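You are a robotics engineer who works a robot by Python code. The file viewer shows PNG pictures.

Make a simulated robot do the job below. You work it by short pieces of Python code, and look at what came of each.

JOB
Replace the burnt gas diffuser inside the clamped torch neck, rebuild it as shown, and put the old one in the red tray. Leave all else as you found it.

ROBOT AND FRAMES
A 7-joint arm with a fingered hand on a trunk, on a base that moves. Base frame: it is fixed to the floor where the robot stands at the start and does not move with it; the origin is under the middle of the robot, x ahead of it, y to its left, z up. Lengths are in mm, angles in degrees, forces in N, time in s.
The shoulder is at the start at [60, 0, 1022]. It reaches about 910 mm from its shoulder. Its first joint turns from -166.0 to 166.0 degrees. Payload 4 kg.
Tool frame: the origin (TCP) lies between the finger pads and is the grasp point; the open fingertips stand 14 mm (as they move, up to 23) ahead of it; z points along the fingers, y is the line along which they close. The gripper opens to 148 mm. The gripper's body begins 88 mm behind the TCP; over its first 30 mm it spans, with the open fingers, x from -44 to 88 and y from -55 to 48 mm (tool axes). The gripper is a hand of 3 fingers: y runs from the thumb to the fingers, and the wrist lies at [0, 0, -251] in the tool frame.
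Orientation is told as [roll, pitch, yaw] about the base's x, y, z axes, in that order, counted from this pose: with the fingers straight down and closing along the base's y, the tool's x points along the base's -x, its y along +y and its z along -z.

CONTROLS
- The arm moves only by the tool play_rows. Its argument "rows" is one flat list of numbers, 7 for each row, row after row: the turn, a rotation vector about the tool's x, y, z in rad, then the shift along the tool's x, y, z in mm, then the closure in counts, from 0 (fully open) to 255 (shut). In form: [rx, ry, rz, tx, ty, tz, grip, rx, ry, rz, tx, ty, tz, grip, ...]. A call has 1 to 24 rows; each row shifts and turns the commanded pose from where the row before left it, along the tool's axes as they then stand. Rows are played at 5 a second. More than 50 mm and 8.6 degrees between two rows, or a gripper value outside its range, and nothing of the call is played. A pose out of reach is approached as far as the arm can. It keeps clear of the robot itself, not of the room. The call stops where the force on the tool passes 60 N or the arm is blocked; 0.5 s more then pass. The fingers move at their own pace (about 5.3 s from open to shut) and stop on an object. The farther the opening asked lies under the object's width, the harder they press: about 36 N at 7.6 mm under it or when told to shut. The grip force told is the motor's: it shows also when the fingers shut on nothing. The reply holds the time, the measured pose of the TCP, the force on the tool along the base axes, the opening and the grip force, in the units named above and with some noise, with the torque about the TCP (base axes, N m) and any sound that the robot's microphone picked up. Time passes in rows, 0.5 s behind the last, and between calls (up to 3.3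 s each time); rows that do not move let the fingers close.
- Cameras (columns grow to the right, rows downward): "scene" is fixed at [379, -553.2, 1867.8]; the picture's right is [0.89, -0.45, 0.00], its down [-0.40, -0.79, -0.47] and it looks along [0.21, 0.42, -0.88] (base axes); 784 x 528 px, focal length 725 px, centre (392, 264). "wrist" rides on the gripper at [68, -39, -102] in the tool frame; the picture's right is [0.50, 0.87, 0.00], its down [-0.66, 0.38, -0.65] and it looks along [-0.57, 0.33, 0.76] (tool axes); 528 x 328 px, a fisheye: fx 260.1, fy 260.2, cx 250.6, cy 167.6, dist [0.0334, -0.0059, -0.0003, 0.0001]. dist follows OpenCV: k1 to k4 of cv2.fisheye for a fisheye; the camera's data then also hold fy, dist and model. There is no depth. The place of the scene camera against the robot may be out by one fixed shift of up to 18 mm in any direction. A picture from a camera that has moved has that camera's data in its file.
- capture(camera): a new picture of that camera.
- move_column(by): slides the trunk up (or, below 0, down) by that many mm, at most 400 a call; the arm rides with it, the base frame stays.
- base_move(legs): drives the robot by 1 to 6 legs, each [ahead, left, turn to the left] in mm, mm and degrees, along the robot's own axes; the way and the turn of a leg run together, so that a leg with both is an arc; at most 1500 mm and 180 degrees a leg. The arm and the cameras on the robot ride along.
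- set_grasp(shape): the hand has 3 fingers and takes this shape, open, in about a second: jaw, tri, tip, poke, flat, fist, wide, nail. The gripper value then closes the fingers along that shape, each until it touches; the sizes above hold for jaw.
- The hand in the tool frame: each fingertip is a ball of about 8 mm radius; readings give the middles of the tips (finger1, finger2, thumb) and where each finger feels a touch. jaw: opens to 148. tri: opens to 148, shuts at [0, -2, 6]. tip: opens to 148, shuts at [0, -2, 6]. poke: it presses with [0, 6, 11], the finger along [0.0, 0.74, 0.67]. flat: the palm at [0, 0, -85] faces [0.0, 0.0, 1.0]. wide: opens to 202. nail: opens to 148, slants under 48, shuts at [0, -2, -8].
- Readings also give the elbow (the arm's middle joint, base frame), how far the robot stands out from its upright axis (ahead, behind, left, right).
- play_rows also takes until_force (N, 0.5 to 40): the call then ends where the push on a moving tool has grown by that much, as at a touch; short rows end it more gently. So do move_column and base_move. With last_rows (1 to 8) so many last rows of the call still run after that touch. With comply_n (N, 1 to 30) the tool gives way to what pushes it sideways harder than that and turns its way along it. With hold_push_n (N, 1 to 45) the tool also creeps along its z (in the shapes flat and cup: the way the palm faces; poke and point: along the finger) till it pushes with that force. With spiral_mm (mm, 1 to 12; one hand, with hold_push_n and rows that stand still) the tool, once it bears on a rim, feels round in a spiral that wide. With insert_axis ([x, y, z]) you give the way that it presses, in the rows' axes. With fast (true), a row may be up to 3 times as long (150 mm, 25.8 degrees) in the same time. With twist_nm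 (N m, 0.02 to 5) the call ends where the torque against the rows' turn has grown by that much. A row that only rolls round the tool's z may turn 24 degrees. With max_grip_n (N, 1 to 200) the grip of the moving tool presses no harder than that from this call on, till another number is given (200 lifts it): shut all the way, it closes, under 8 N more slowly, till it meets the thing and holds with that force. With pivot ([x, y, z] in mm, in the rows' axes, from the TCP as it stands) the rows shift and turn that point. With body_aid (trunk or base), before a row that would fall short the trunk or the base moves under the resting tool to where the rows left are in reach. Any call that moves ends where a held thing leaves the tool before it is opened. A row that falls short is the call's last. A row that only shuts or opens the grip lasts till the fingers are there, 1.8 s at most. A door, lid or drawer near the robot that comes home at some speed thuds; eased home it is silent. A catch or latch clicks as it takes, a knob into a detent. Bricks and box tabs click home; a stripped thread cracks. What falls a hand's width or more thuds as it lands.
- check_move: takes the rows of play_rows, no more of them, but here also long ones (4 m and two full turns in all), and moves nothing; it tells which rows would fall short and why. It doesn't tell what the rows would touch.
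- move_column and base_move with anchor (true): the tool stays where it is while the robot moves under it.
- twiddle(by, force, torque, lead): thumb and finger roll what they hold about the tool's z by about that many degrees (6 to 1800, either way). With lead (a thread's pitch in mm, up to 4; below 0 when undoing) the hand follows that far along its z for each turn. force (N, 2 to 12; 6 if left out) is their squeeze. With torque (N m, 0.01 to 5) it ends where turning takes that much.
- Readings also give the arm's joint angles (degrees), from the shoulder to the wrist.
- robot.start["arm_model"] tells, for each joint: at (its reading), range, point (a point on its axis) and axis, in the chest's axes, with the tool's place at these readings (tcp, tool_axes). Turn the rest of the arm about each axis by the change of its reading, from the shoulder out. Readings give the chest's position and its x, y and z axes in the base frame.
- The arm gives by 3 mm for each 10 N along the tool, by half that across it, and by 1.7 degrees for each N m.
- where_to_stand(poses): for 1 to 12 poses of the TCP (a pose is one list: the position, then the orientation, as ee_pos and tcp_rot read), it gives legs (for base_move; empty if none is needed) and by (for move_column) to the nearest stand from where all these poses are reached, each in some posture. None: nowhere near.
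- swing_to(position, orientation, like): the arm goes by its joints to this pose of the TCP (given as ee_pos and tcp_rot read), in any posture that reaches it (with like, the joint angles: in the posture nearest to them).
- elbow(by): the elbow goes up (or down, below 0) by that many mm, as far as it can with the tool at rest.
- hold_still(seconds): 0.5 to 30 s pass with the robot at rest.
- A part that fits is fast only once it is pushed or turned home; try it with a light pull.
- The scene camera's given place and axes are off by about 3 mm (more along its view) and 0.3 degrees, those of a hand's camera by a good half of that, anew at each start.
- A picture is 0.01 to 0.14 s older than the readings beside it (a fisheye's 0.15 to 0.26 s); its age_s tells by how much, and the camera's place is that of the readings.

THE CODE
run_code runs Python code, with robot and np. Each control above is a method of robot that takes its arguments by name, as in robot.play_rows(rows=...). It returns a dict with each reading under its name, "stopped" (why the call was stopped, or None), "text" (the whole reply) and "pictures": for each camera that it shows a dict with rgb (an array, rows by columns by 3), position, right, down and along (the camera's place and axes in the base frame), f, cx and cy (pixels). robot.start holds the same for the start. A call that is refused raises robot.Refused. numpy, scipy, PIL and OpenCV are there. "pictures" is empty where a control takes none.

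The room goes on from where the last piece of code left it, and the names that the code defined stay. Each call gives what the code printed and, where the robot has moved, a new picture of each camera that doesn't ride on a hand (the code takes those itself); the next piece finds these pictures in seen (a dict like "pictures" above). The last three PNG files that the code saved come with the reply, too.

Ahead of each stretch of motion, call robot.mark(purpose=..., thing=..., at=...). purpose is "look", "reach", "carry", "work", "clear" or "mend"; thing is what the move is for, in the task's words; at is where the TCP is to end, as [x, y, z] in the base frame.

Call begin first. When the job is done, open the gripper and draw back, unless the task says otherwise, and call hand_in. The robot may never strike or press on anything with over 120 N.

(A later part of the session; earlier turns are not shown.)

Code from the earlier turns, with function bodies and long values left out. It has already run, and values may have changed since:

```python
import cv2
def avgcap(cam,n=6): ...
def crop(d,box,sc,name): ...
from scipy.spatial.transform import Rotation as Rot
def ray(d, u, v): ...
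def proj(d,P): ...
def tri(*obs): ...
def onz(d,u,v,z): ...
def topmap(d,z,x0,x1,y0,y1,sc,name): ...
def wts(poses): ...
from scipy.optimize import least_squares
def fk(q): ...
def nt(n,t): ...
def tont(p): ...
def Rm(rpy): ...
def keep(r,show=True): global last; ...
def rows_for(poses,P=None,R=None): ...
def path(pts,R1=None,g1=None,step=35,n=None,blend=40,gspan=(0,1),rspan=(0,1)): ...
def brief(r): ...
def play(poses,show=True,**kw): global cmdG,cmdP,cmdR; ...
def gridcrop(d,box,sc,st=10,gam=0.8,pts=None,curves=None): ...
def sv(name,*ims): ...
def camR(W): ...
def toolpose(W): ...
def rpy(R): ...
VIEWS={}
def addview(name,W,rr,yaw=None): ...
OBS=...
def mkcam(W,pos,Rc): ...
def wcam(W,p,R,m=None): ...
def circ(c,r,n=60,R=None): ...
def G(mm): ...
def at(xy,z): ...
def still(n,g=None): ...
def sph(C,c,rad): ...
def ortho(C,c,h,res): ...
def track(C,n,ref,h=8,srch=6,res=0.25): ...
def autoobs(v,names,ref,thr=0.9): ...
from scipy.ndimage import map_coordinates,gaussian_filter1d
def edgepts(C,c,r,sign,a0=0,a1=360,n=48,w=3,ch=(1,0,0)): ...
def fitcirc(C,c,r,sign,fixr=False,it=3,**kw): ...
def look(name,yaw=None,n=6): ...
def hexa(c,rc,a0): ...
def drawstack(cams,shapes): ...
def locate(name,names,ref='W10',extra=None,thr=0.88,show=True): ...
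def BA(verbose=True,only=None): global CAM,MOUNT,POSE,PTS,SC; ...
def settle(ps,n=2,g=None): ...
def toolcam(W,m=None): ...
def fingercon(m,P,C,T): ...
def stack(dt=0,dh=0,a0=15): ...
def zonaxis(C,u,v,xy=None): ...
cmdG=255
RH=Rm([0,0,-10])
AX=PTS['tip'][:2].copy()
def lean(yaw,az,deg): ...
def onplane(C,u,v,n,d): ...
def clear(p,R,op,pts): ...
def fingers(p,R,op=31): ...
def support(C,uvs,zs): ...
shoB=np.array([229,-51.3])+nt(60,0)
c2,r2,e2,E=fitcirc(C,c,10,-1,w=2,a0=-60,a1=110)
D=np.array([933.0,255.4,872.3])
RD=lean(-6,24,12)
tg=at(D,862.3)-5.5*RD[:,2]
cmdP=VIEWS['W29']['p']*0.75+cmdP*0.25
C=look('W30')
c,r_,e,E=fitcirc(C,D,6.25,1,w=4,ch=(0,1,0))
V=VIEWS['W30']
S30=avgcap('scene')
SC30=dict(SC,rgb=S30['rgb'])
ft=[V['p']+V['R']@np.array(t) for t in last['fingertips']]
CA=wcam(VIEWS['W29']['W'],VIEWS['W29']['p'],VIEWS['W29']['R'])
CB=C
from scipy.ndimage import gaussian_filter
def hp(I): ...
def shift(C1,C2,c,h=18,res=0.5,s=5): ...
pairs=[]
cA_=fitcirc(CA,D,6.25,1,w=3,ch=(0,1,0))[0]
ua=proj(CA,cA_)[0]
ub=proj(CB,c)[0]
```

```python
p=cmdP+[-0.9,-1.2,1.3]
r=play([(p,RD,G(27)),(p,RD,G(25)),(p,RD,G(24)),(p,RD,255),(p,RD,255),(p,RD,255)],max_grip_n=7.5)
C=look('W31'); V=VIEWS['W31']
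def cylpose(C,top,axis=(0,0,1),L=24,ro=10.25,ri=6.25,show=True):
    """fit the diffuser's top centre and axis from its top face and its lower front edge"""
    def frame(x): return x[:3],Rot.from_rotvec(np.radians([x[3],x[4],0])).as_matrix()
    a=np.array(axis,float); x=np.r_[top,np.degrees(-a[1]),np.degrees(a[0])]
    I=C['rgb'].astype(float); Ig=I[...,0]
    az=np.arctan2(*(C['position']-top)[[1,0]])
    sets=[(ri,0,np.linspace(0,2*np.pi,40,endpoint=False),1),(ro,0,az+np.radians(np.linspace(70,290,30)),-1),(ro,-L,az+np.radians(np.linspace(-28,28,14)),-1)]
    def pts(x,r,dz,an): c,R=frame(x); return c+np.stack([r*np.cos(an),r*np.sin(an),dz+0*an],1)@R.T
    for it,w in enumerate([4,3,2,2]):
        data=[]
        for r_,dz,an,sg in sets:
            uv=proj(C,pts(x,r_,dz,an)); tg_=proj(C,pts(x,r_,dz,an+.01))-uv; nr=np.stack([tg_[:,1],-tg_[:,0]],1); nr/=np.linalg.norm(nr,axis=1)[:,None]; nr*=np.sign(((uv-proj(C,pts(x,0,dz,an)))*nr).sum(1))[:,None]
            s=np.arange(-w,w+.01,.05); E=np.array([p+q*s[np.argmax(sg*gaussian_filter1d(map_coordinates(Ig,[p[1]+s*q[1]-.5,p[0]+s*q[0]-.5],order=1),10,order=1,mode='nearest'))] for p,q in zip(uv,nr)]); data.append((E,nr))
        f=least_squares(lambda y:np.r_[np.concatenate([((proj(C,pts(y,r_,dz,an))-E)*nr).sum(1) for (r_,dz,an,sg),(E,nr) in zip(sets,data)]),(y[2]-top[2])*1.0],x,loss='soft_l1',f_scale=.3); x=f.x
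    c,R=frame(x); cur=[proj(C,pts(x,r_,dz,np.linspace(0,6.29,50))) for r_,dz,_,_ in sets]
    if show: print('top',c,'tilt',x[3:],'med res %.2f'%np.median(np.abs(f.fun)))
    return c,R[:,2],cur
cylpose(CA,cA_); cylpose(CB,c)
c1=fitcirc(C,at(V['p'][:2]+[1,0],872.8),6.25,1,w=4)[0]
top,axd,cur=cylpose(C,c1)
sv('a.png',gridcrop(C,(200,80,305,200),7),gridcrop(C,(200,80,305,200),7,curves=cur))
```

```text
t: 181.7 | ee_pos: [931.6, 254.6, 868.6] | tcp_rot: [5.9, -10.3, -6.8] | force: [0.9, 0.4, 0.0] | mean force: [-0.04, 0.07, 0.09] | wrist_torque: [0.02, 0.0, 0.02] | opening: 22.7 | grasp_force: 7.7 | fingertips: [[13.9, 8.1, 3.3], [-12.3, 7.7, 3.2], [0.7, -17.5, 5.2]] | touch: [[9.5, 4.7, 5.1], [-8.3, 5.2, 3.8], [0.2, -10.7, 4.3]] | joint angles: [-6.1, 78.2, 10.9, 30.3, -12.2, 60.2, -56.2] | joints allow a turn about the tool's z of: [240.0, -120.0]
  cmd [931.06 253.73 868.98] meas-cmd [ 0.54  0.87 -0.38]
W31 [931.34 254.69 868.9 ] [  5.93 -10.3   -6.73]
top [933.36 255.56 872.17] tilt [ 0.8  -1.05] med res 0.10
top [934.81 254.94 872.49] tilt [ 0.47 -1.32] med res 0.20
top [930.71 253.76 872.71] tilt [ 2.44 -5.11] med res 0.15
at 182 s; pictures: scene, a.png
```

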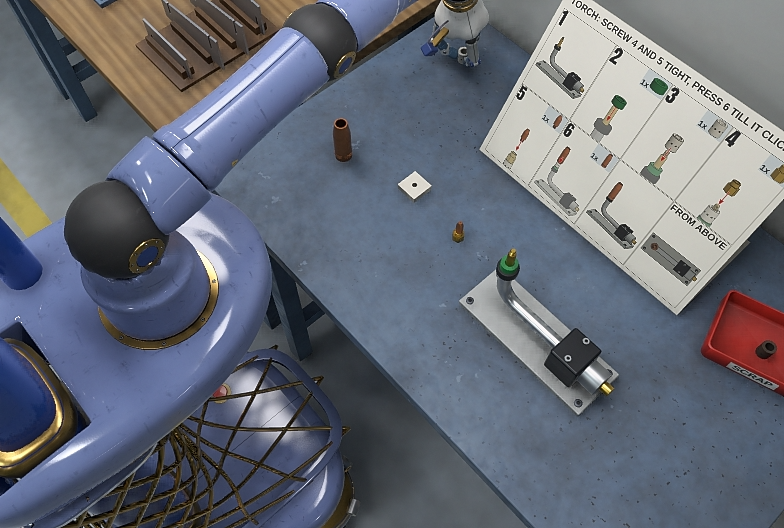

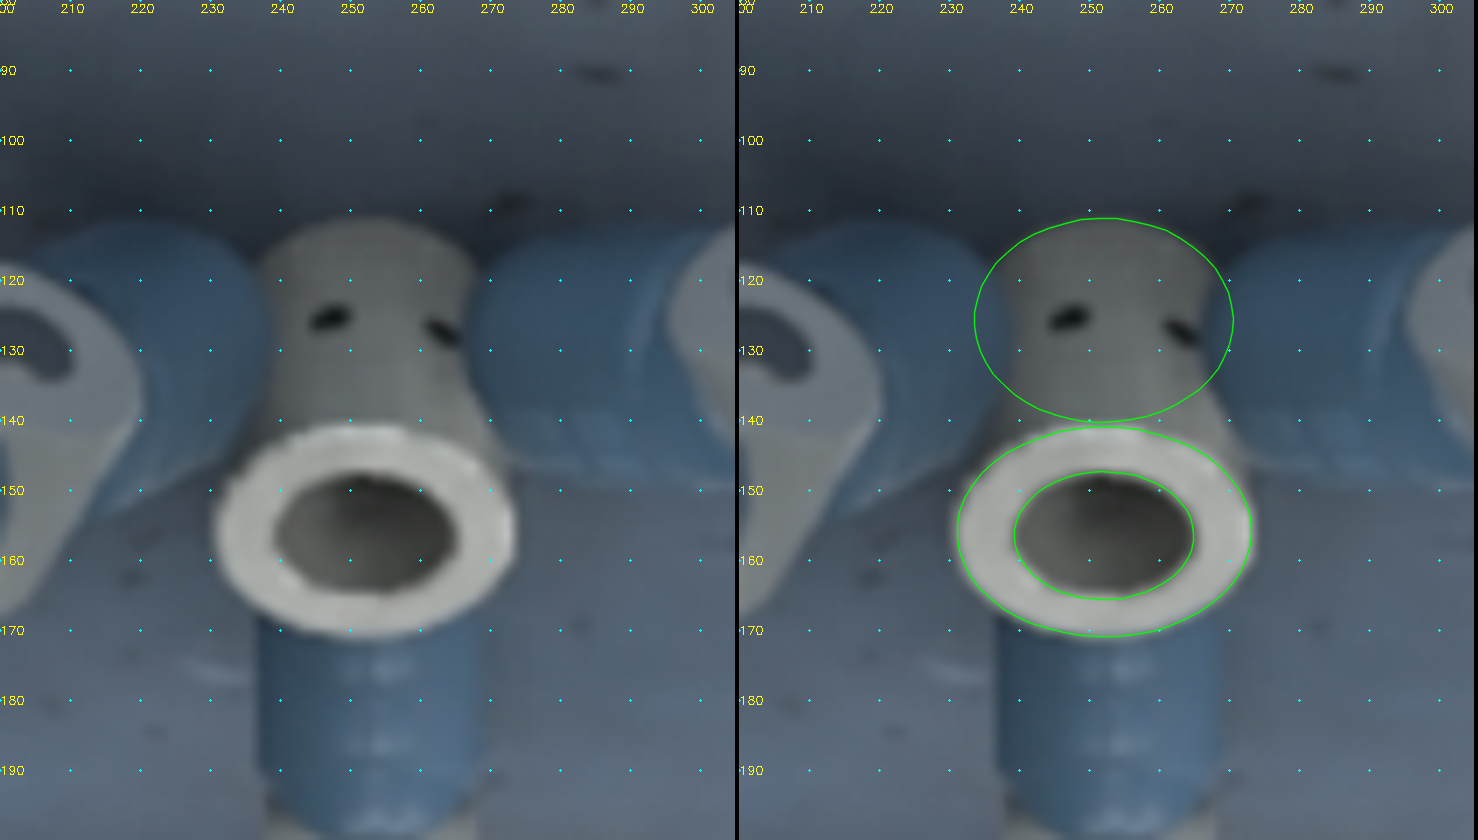

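```python
robot.mark(purpose='carry',thing='new gas diffuser',at=[*AX.tolist(),1000])
p0=cmdP.copy(); RD2=lean(-8,22,7.5)
ps=[(p0+[-0.1*d,-0.04*d,d],RD,255) for d in [4,12]]
play(ps,show=False,max_grip_n=10)
C=look('W32'); V=VIEWS['W32']; top,axd,cur=cylpose(C,V['p']+[-0.7,-0.9,4.2],axd)
ps=path([p0+[-25,-11,110],[770,100,1070],at(AX+[0,25],1075),at(AX,1046)],RD2,255,step=40,blend=70,rspan=(0.15,0.9))
r=play(settle(ps,3))
C=look('W33'); C,p,R=locate('W33',['sA','cA','cB','k1','k2','sC'],ref='W22')
top,axd,cur=cylpose(C,p+[0,-0.5,4.4])
S33=avgcap('scene'); SC33=dict(SC,rgb=S33['rgb'])
def spindle(): return [circ(at(AX,z),r_) for z,r_ in [(1012.8,3.3),(1002,5.5),(979,12)]]
sv('a.png',gridcrop(C,(200,45,305,200),6,curves=cur+[proj(C,s) for s in spindle()]),gridcrop(SC33,(480,210,550,290),10,curves=[proj(SC33,circ(top,10.2))]))
sv('w.png',gridcrop(C,(0,0,528,328),2.5,st=50))
```

```text
W32 [930.94 253.27 881.75] [  5.91 -10.36  -6.78]
top [929.87 252.38 885.76] tilt [ 2.54 -6.62] med res 0.17
t: 186.8 | ee_pos: [733.6, -207.0, 1047.4] | tcp_rot: [3.7, -6.4, -8.0] | force: [0.1, 1.1, -0.6] | mean force: [-0.21, -0.05, 0.04] | wrist_torque: [-0.02, 0.01, 0.03] | opening: 23.1 | grasp_force: 10.4 | fingertips: [[13.9, 8.1, 3.3], [-13.1, 6.3, 4.0], [0.1, -16.7, 3.7]] | touch: [[9.3, 5.9, 4.1], [-7.6, 6.0, 3.5], [0.3, -11.2, 5.3]] | joint angles: [44.6, 23.1, 7.2, 100.4, 3.1, 51.4, -106.8] | joints allow a turn about the tool's z of: [320.0, -110.0]
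  cmd [ 733.2  -206.44 1046.  ] meas-cmd [ 0.4  -0.56  1.4 ]
W33 [ 733.64 -206.13 1047.52] [ 3.68 -6.46 -8.08]
 vis ['cB', 'k1', 'k2'] pose [ 732.86 -205.9  1046.54] [ 3.7  -6.44 -8.12] d [-0.78  0.23 -0.97  0.02  0.02 -0.04] rms px 0.18
top [ 732.49 -206.55 1050.51] tilt [ 0.95 -1.41] med res 0.25
at 187 s; pictures: scene, a.png, w.png
```

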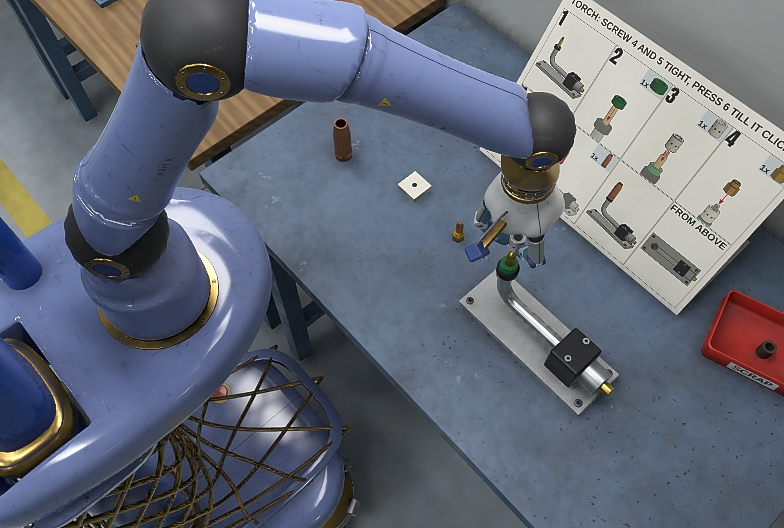

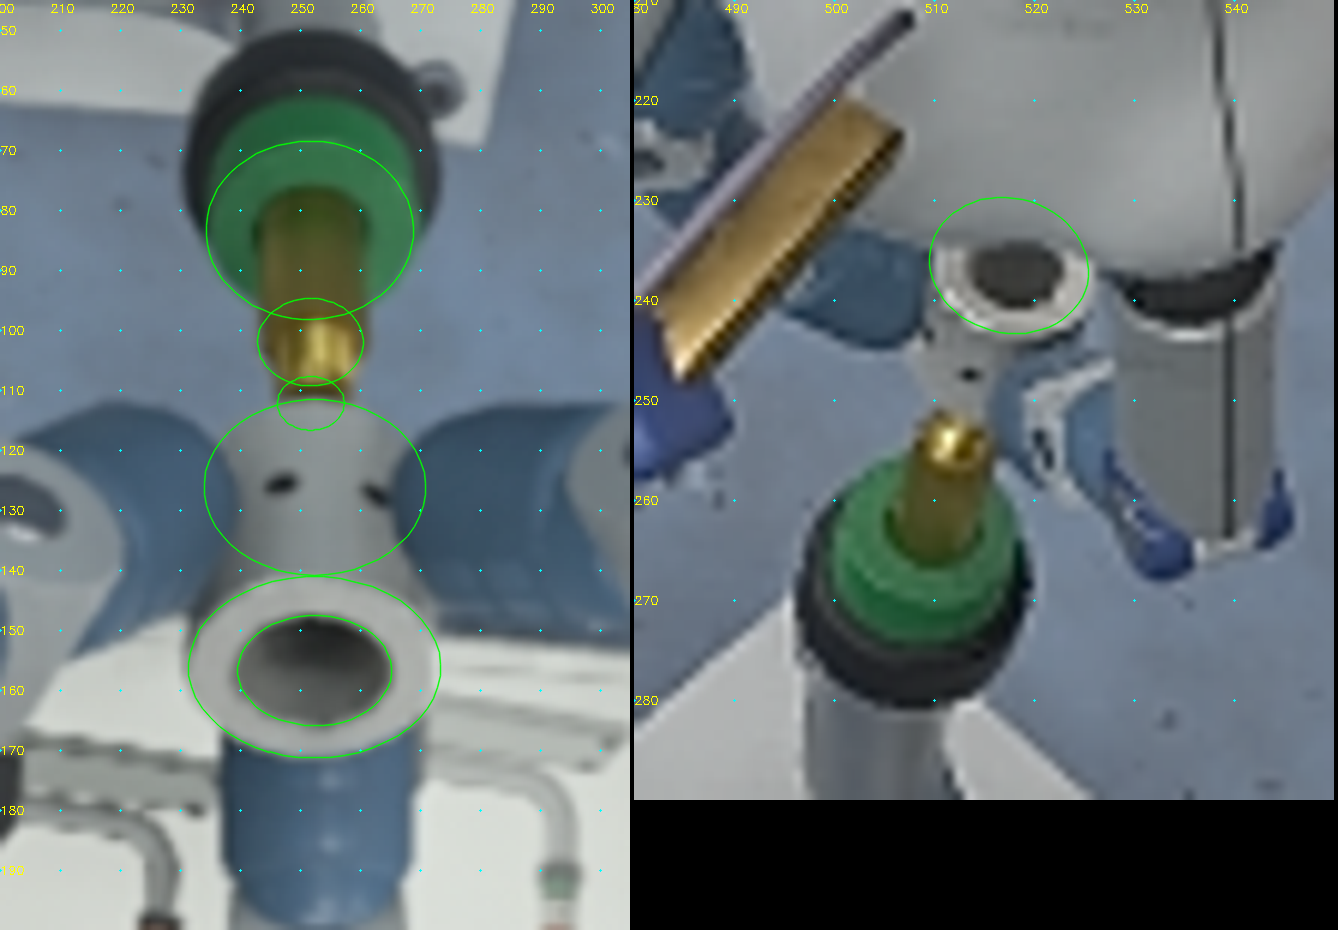

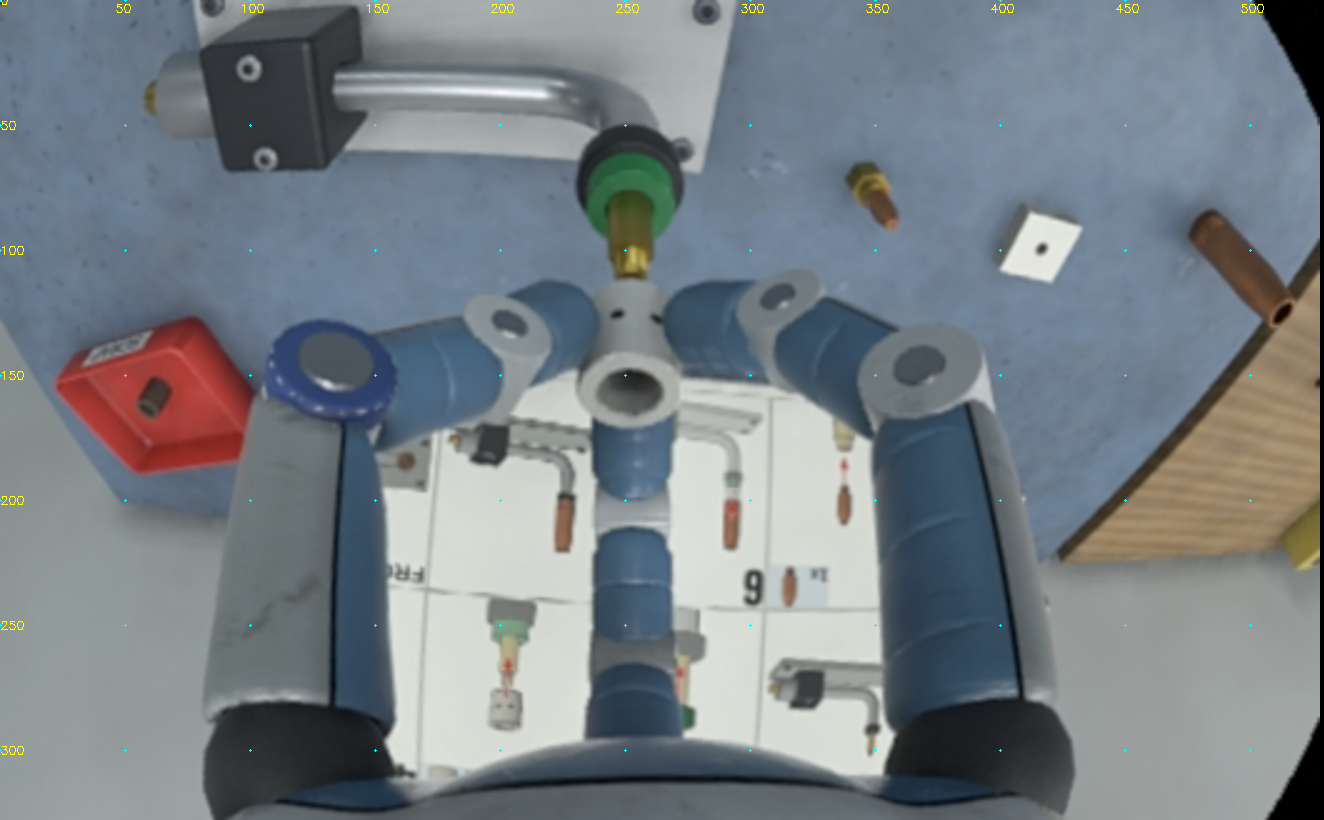

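```python
p0=cmdP+[0.2,-0.1,0]
r=play(settle([(p0-[0,0,d],RD2,255) for d in [3,7,11,14,17,19]],1),until_force=3)
OBS['W22'].update({n:track(CAM['W22'],n,'W2')[0] for n in ['hole','h1','h2']})
LM=['sA','cB','k1','k2','sC','hole','h1','h2']
C=look('W34'); C,p,R=locate('W34',LM,ref='W22')
top,axd,cur=cylpose(C,p+[0,-0.5,4.2])
S34=avgcap('scene'); SC34=dict(SC,rgb=S34['rgb'])
sv('a.png',gridcrop(C,(200,45,305,200),6,curves=cur+[proj(C,s) for s in spindle()]),gridcrop(SC34,(480,210,550,290),10,curves=[proj(SC34,circ(top,10.2))]))
```

```text
t: 188.4 | ee_pos: [733.3, -205.5, 1027.0] | tcp_rot: [3.7, -6.4, -8.0] | force: [0.1, -0.5, -0.2] | wrist_torque: [-0.02, -0.02, -0.01] | opening: 23.0 | grasp_force: 10.1 | fingertips: [[13.9, 8.1, 3.3], [-13.0, 7.3, 4.6], [0.1, -16.7, 3.7]] | touch: [[9.2, 5.3, 3.3], [-8.1, 5.0, 4.3], [0.3, -11.5, 4.9]] | joint angles: [44.6, 24.7, 7.1, 101.6, 3.0, 48.6, -106.9] | joints allow a turn about the tool's z of: [320.0, -110.0]
  cmd [ 733.4  -206.54 1027.  ] meas-cmd [-0.1   1.04  0.  ]
W34 [ 733.61 -206.06 1027.82] [ 3.69 -6.42 -8.06]
 vis ['sA', 'cB', 'k1', 'k2', 'hole', 'h1', 'h2'] pose [ 733.47 -207.06 1027.96] [ 3.72 -6.4  -8.14] d [-0.15 -1.    0.14  0.04  0.01 -0.08] rms px 0.20
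top [ 732.96 -207.84 1032.12] tilt [ 0.6  -0.95] med res 0.20
at 188 s; pictures: scene, a.png
```

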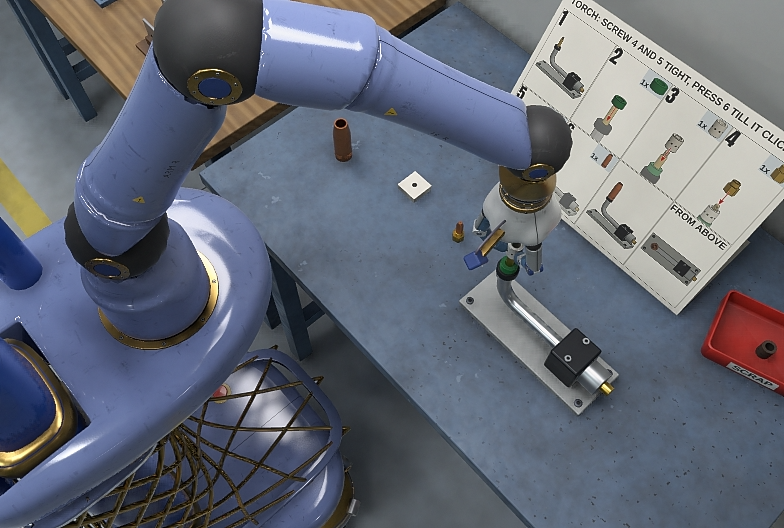

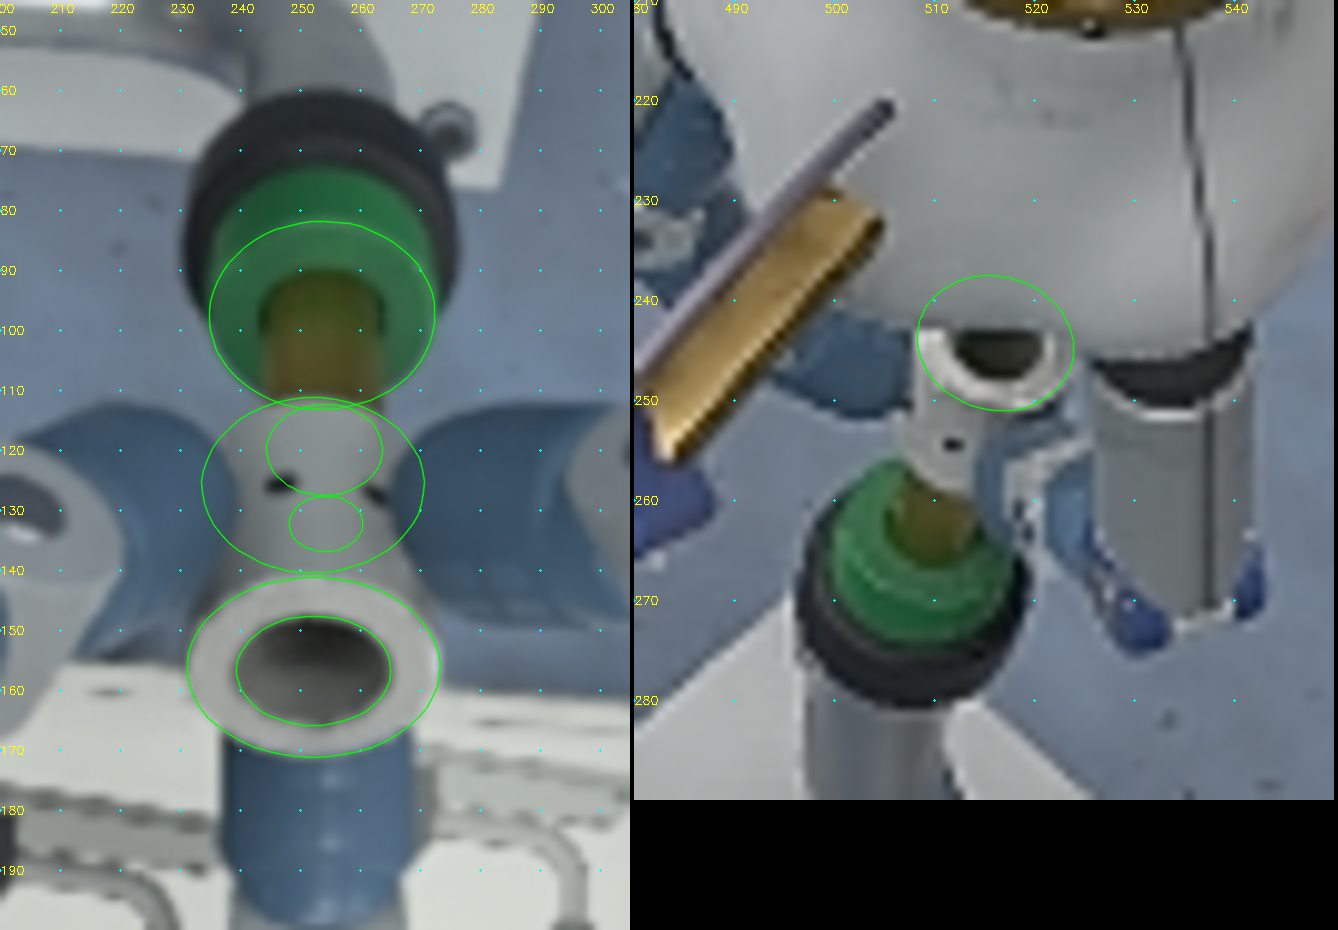

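```python
p0=cmdP+[0,0.6,0]
r=play([(p0-[0,0,d],RD2,255) for d in [1,2.5,4,5.5,7,9,12,15,18,21,24,26,27,28,29,30,31,32]],until_force=3.5)
C=look('W35'); C,p,R=locate('W35',LM,ref='W22')
top,axd,cur=cylpose(C,p+[0,-0.5,4.2])
S35=avgcap('scene'); SC35=dict(SC,rgb=S35['rgb'])
sv('a.png',gridcrop(C,(200,45,305,200),6,curves=[proj(C,s) for s in spindle()[:1]]),gridcrop(SC35,(480,210,550,290),10))
```

```text
STOPPED stopped in row 16: the force on the tool changed by as much as was asked; the commanded pose now lies on the row's line, as far along as the tool got
t: 192.2 | ee_pos: [733.7, -205.2, 999.7] | tcp_rot: [3.7, -6.5, -8.0] | force: [-0.8, 0.1, 2.8] | wrist_torque: [0.01, 0.0, 0.02] | opening: 23.0 | grasp_force: 9.7 | fingertips: [[12.7, 7.9, 4.4], [-13.3, 7.1, 3.2], [0.1, -16.7, 3.7]] | touch: [[9.7, 4.5, 4.4], [-8.4, 4.1, 3.2], [0.5, -10.9, 4.5]] | joint angles: [44.5, 27.1, 7.1, 103.5, 2.8, 44.3, -107.0] | joints allow a turn about the tool's z of: [320.0, -110.0] | stopped in row 16: the force on the tool changed by as much as was asked; the commanded pose now lies on the row's line, as far along as the tool got
  cmd [ 733.4  -205.94  995.  ] meas-cmd [0.3  0.74 4.7 ]
W35 [ 733.42 -205.28  999.66] [ 3.65 -6.49 -8.03]
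 vis ['sA', 'cB', 'k1', 'k2', 'sC', 'hole', 'h1', 'h2'] pose [ 733.08 -205.61  999.83] [ 3.67 -6.49 -8.14] d [-0.33 -0.32  0.16  0.01 -0.   -0.11] rms px 0.15
top [ 731.74 -206.91 1005.52] tilt [ 0.65 -2.07] med res 0.35
at 192 s; pictures: scene, a.png
```

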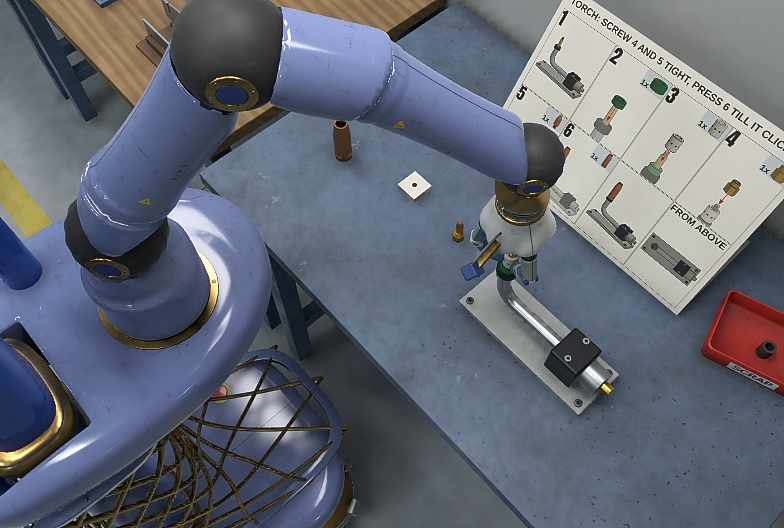

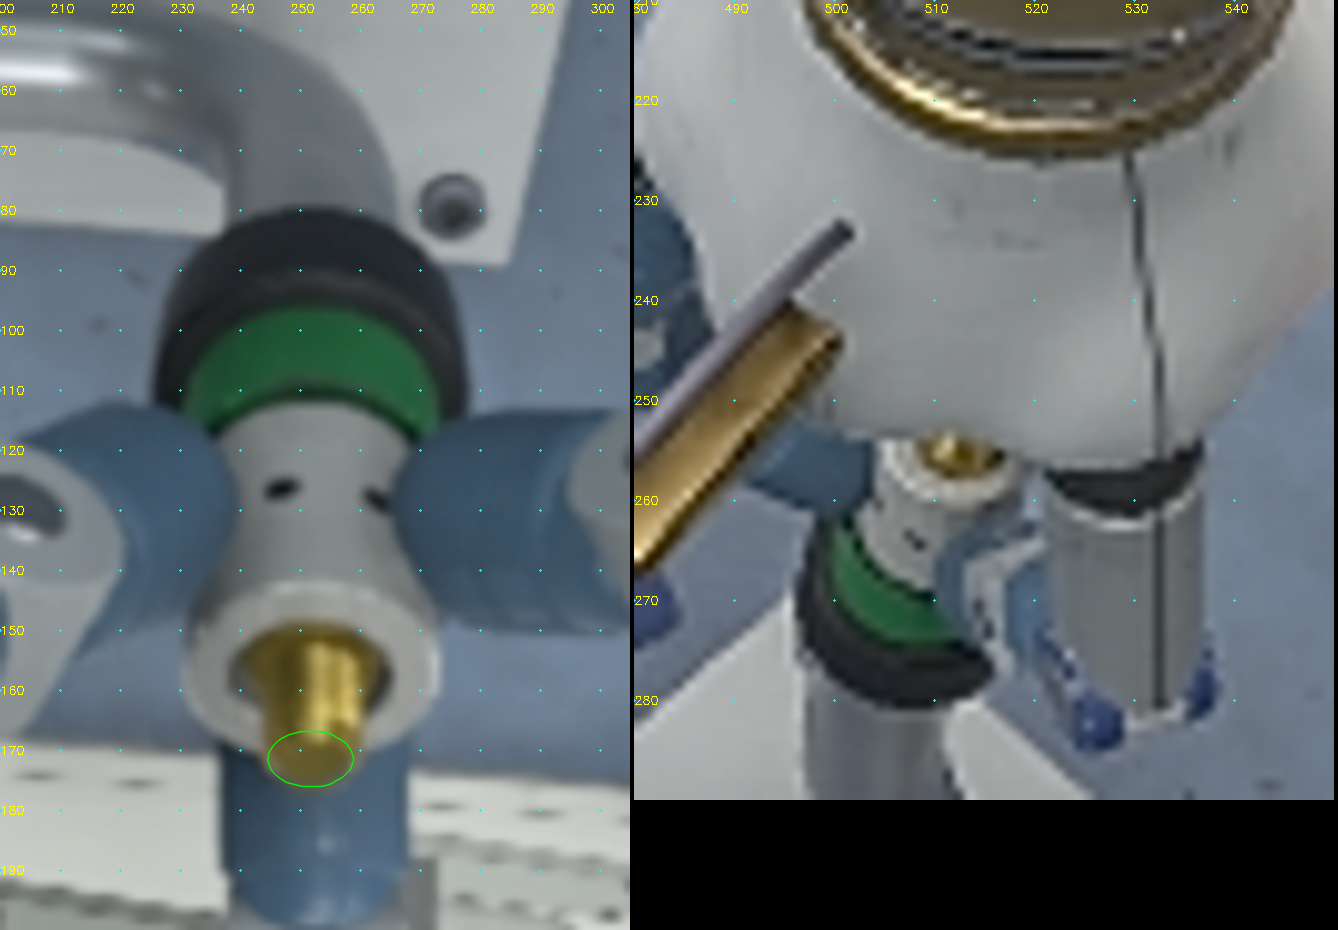

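```python
cmdP=np.array([733.4,-205.8,999.2]); p0=cmdP.copy()
robot.mark(purpose='clear',thing='new gas diffuser',at=[*AX.tolist(),1040])
r=play([(p0+[0,0,0.5],RD2,G(27)),(p0+[0,0,0.8],RD2,G(33)),(p0+[0,0,2],RD2,G(34)),(p0+[0,0,7],RD2,G(34)),(p0+[0,0,18],RD2,G(34)),(p0+[0,0,34],RD2,G(34))])
C36=look('W36')
HT=tri((CAM['W21'],252.9,165.5),(CAM['W22'],362.8,110.6)); print(HT, onz(CAM['W21'],252.9,165.5,894.5))
HP=onz(CAM['W21'],252.9,165.5,894.5)
robot.mark(purpose='reach',thing='tip holder with the contact tip',at=[*HP[:2].tolist(),885])
r=play(settle(path([at(AX,1068),at(HP,1068),at(HP,918)],RH,G(22),n=13,blend=45,gspan=(0.4,1),rspan=(0,0.6)),2))
C=look('W37',-10); C,p,R=locate('W37',['sB','cB','hole','h1','h2'],ref='W2',thr=.8)
sv('a.png',gridcrop(C36,(200,45,305,200),6),gridcrop(C,(200,45,305,200),6,curves=[proj(C,circ(HP,3.1))]))
```

```text
t: 194.5 | ee_pos: [732.9, -204.3, 1034.5] | tcp_rot: [3.7, -6.5, -8.0] | force: [0.8, 0.1, -0.5] | wrist_torque: [0.0, 0.02, 0.01] | opening: 34.6 | grasp_force: 0.1 | fingertips: [[21.3, 11.9, 6.1], [-21.2, 12.5, 5.8], [0.3, -25.1, 6.1]] | joint angles: [44.7, 24.0, 7.3, 101.4, 2.9, 49.4, -106.7] | joints allow a turn about the tool's z of: [320.0, -110.0]
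  cmd [ 733.4 -205.8 1033.2] meas-cmd [-0.5  1.5  1.3]
W36 [ 733.47 -204.8  1033.92] [ 3.72 -6.52 -8.08]
(array([735.68, -77.48, 894.78]), [0.72, 0.72]) [736.58 -76.79 894.5 ]
t: 197.5 | ee_pos: [735.6, -77.0, 919.5] | tcp_rot: [-0.2, -0.2, -10.0] | force: [0.0, 0.4, 0.5] | mean force: [0.57, -0.19, 0.13] | wrist_torque: [-0.03, -0.03, 0.03] | opening: 21.8 | grasp_force: 0.0 | fingertips: [[16.2, 9.5, 6.2], [-15.8, 8.8, 5.6], [-0.1, -20.4, 6.0]] | joint angles: [26.0, 35.2, 7.2, 106.9, -7.1, 38.1, -79.3] | joints allow a turn about the tool's z of: [310.0, -140.0]
  cmd [736.58 -76.79 918.  ] meas-cmd [-0.98 -0.21  1.5 ]
W37 [736.14 -76.29 919.49] [ -0.09  -0.1  -10.  ]
 vis ['sB', 'cB', 'hole', 'h1', 'h2'] pose [736.99 -76.52 918.74] [ -0.09  -0.1  -10.05] d [ 0.85 -0.23 -0.74 -0.01  0.   -0.05] rms px 0.34
at 198 s; pictures: scene, a.png
```

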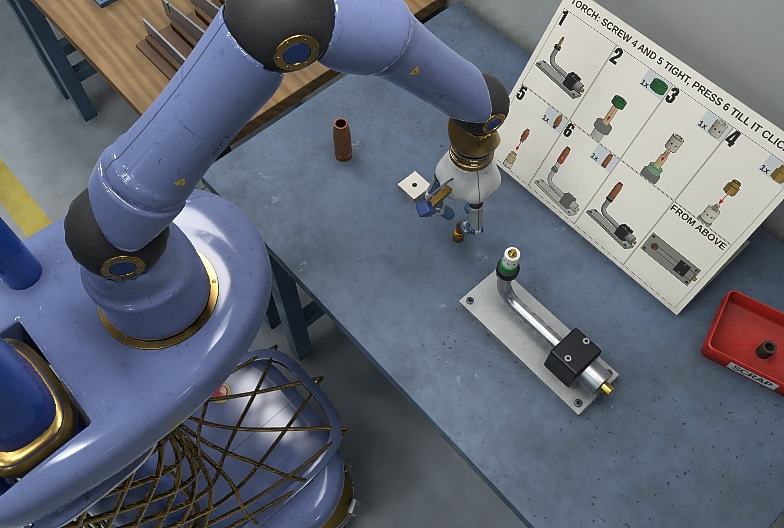

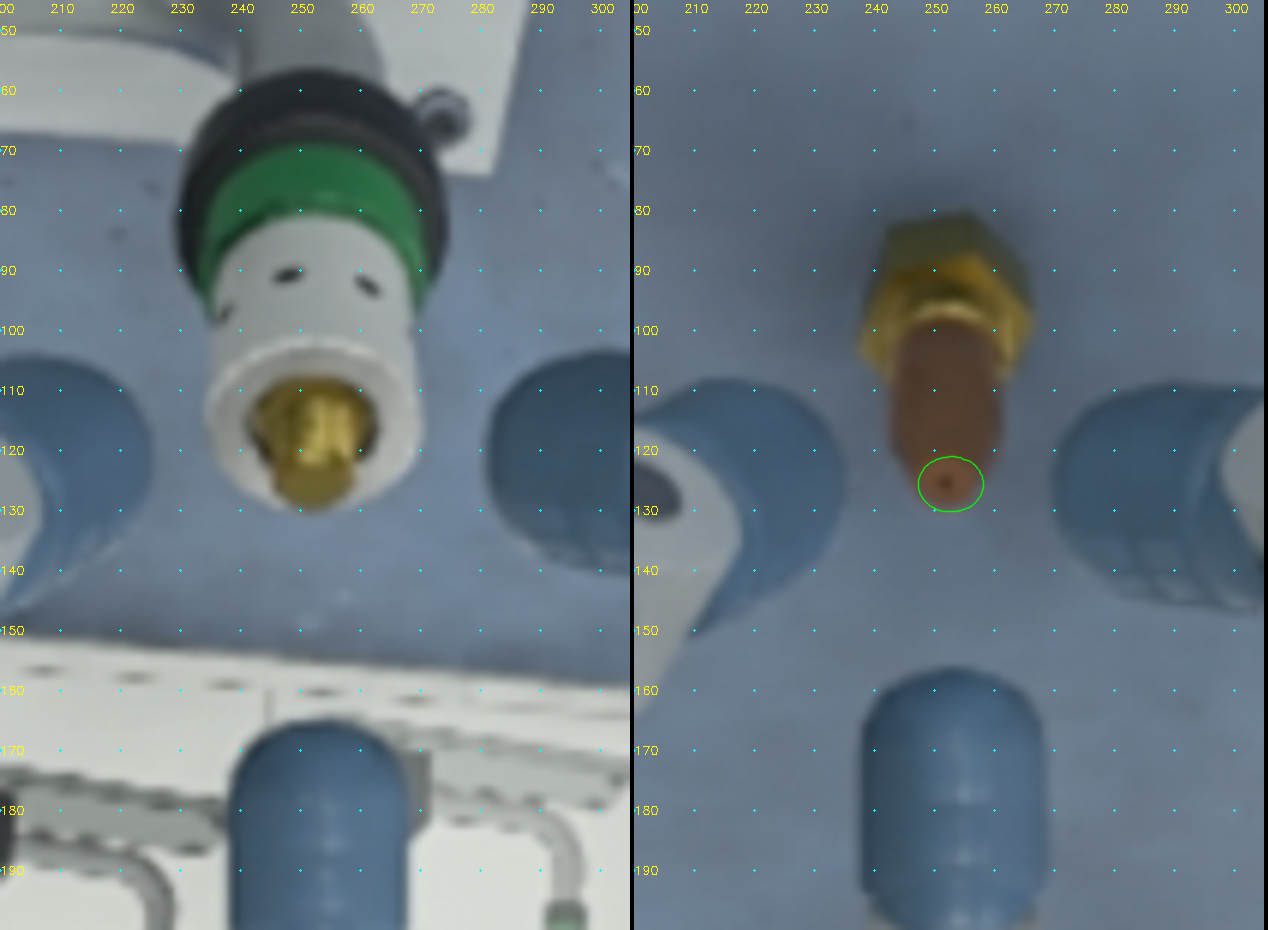

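```python
H2=onz(C,251.9,125.5,894.5); print(H2)
cmdP=(p+VIEWS['W37']['p'])/2*0.6+cmdP*0.4; cmdR=Rm([-0.08,-0.08,-10])
r=play(settle(path([at(H2,902),at(H2,885)],RH,G(17),n=7),2))
C=look('W38',-10)
def darkspot(C,u,v,w=3):
    I=gaussian_filter(C['rgb'][...,0].astype(float),0.7)-gaussian_filter(C['rgb'][...,0].astype(float),1.8); a=np.arange(-w,w,.1);U,V_=np.meshgrid(u+a,v+a); k=np.argmin(map_coordinates(I,[V_.ravel()-.5,U.ravel()-.5],order=3)); return U.ravel()[k],V_.ravel()[k]
print(darkspot(C,252.9,165),darkspot(CAM['W21'],252.9,165.5))
C,p,R=locate('W38',['cB','hole','h1','h2'],ref='W21',thr=.8); print(POSE['W21'][0])
sv('a.png',gridcrop(C,(200,85,305,200),7),gridcrop(CAM['W21'],(200,85,305,200),7))
```

```text
[736.59 -77.35 894.5 ]
t: 199.5 | ee_pos: [736.6, -77.8, 885.3] | tcp_rot: [-0.2, -0.2, -10.0] | force: [-0.2, -0.8, -0.2] | mean force: [0.68, -0.46, 0.06] | wrist_torque: [0.02, 0.03, -0.02] | opening: 16.8 | grasp_force: 0.0 | fingertips: [[13.8, 8.2, 5.5], [-14.8, 8.9, 5.0], [0.5, -15.5, 6.1]] | joint angles: [25.6, 39.5, 6.5, 106.9, -7.9, 33.8, -78.8] | joints allow a turn about the tool's z of: [310.0, -140.0]
  cmd [736.59 -77.35 885.  ] meas-cmd [ 0.01 -0.45  0.3 ]
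W38 [737.04 -77.35 884.59] [ -0.12  -0.1  -10.01]
(np.float64(255.10000000000002), np.float64(162.7)) (np.float64(253.0), np.float64(165.5))
 vis ['cB', 'hole', 'h1', 'h2'] pose [737.58 -77.5  884.73] [ -0.09  -0.09 -10.07] d [ 0.54 -0.15  0.13  0.04  0.   -0.06] rms px 0.14
[736.71 -76.41 883.94]
at 199 s; pictures: scene, a.png
```

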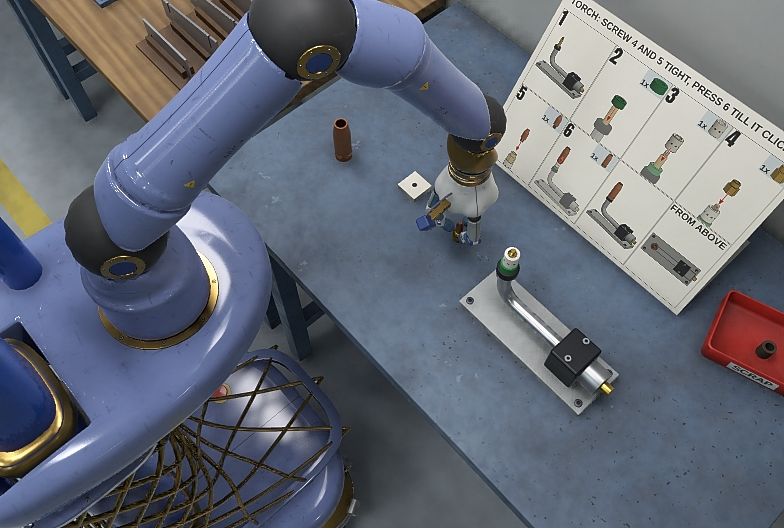

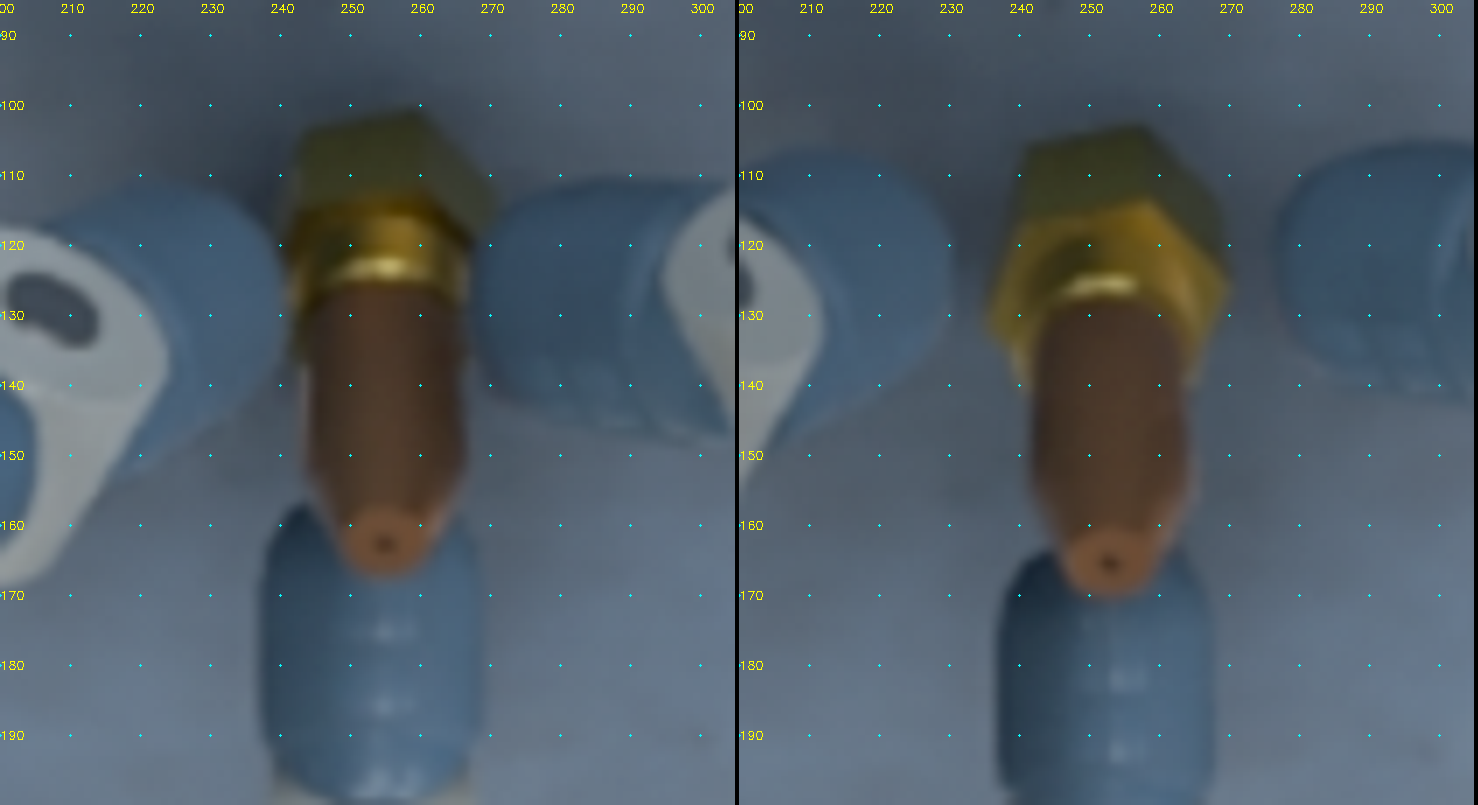

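```python
p0=cmdP+[-0.85,1.0,-0.3]
r=play([(p0,RH,G(17)),(p0,RH,G(17)),(p0,RH,255),(p0,RH,255),(p0,RH,255)],max_grip_n=7.5)
C=look('W39',-10); print(darkspot(C,252.9,165))
C,p,R=locate('W39',['cB','hole','h1','h2'],ref='W21',thr=.8)
sv('a.png',gridcrop(C,(215,85,290,180),9),gridcrop(CAM['W21'],(215,85,290,180),9))
```

```text
t: 201.2 | ee_pos: [737.2, -76.6, 885.1] | tcp_rot: [-0.2, -0.2, -10.0] | force: [-0.5, 0.0, 0.6] | mean force: [-0.05, 0.01, 0.31] | wrist_torque: [0.02, -0.01, 0.0] | opening: 7.2 | grasp_force: 5.0 | fingertips: [[11.4, 6.2, 6.4], [-10.7, 6.2, 6.1], [-0.1, -9.9, 6.3]] | touch: [[6.4, 2.8, 6.4], [-4.8, 2.7, 6.2], [0.2, -4.8, 5.6]] | joint angles: [25.6, 39.5, 6.5, 107.1, -7.9, 33.7, -78.7] | joints allow a turn about the tool's z of: [310.0, -140.0]
  cmd [735.74 -76.35 884.7 ] meas-cmd [ 1.46 -0.25  0.4 ]
W39 [737.17 -76.34 884.88] [-0.12 -0.11 -9.99]
(np.float64(255.4), np.float64(166.1))
 vis ['cB', 'hole', 'h1', 'h2'] pose [736.78 -76.82 883.88] [ -0.09  -0.1  -10.06] d [-0.39 -0.47 -1.    0.03  0.01 -0.06] rms px 0.14
at 201 s; pictures: scene, a.png
```

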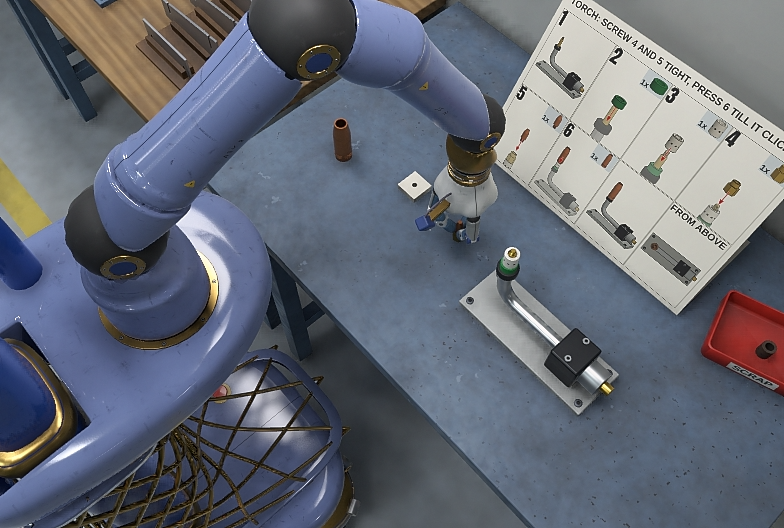

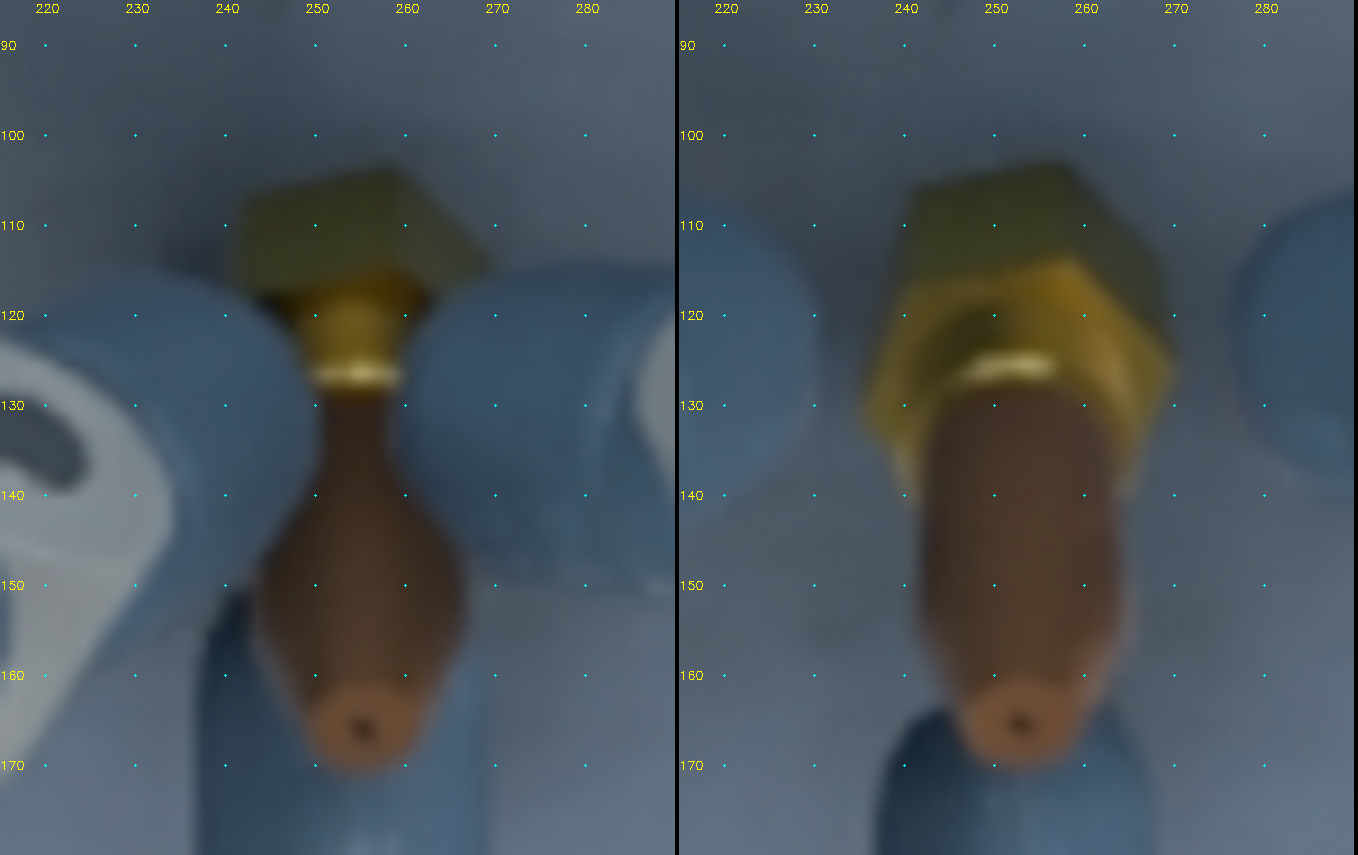

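```python
robot.mark(purpose='carry',thing='tip holder with the contact tip',at=[*AX.tolist(),1045])
cmdP=np.array([736.6,-76.6,884.5])
ps=path([at(cmdP,1092),at(AX,1092),at(AX+[0,-0.4],1060)],RH,255,n=14,blend=45)
r=play(settle(ps,3),max_grip_n=12)
C=look('W40',-10); C,p,R=locate('W40',LM,ref='W22'); print(darkspot(C,253.9,165))
S40=avgcap('scene'); SC40=dict(SC,rgb=S40['rgb'])
sv('a.png',gridcrop(C,(215,55,290,180),8,curves=[proj(C,circ(at(AX,z),r_)) for z,r_ in [(1012.8,3.3),(1003.3,10.2)]]),gridcrop(SC40,(485,210,545,290),10))
```

```text
t: 204.7 | ee_pos: [732.3, -205.7, 1059.4] | tcp_rot: [0.0, 0.1, -10.0] | force: [0.0, 0.1, -0.6] | mean force: [0.11, -0.34, -0.77] | wrist_torque: [-0.01, 0.01, -0.03] | opening: 7.3 | grasp_force: 8.8 | fingertips: [[10.5, 5.3, 6.3], [-9.7, 5.7, 4.8], [0.0, -10.3, 5.8]] | touch: [[5.4, 2.4, 5.9], [-4.6, 3.2, 5.0], [-0.5, -4.9, 6.6]] | joint angles: [40.5, 25.4, 5.7, 93.7, -2.9, 61.0, -98.7] | joints allow a turn about the tool's z of: [320.0, -80.0]
  cmd [ 733.2  -206.84 1060.  ] meas-cmd [-0.9   1.14 -0.6 ]
W40 [ 732.37 -205.77 1059.36] [ -0.01   0.04 -10.  ]
 vis ['sA', 'cB', 'k1', 'k2', 'sC', 'hole', 'h1', 'h2'] pose [ 732.23 -206.27 1059.41] [ -0.04   0.04 -10.01] d [-0.15 -0.5   0.05 -0.02  0.   -0.01] rms px 0.12
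(np.float64(255.5), np.float64(166.3))
at 205 s; pictures: scene, a.png
```

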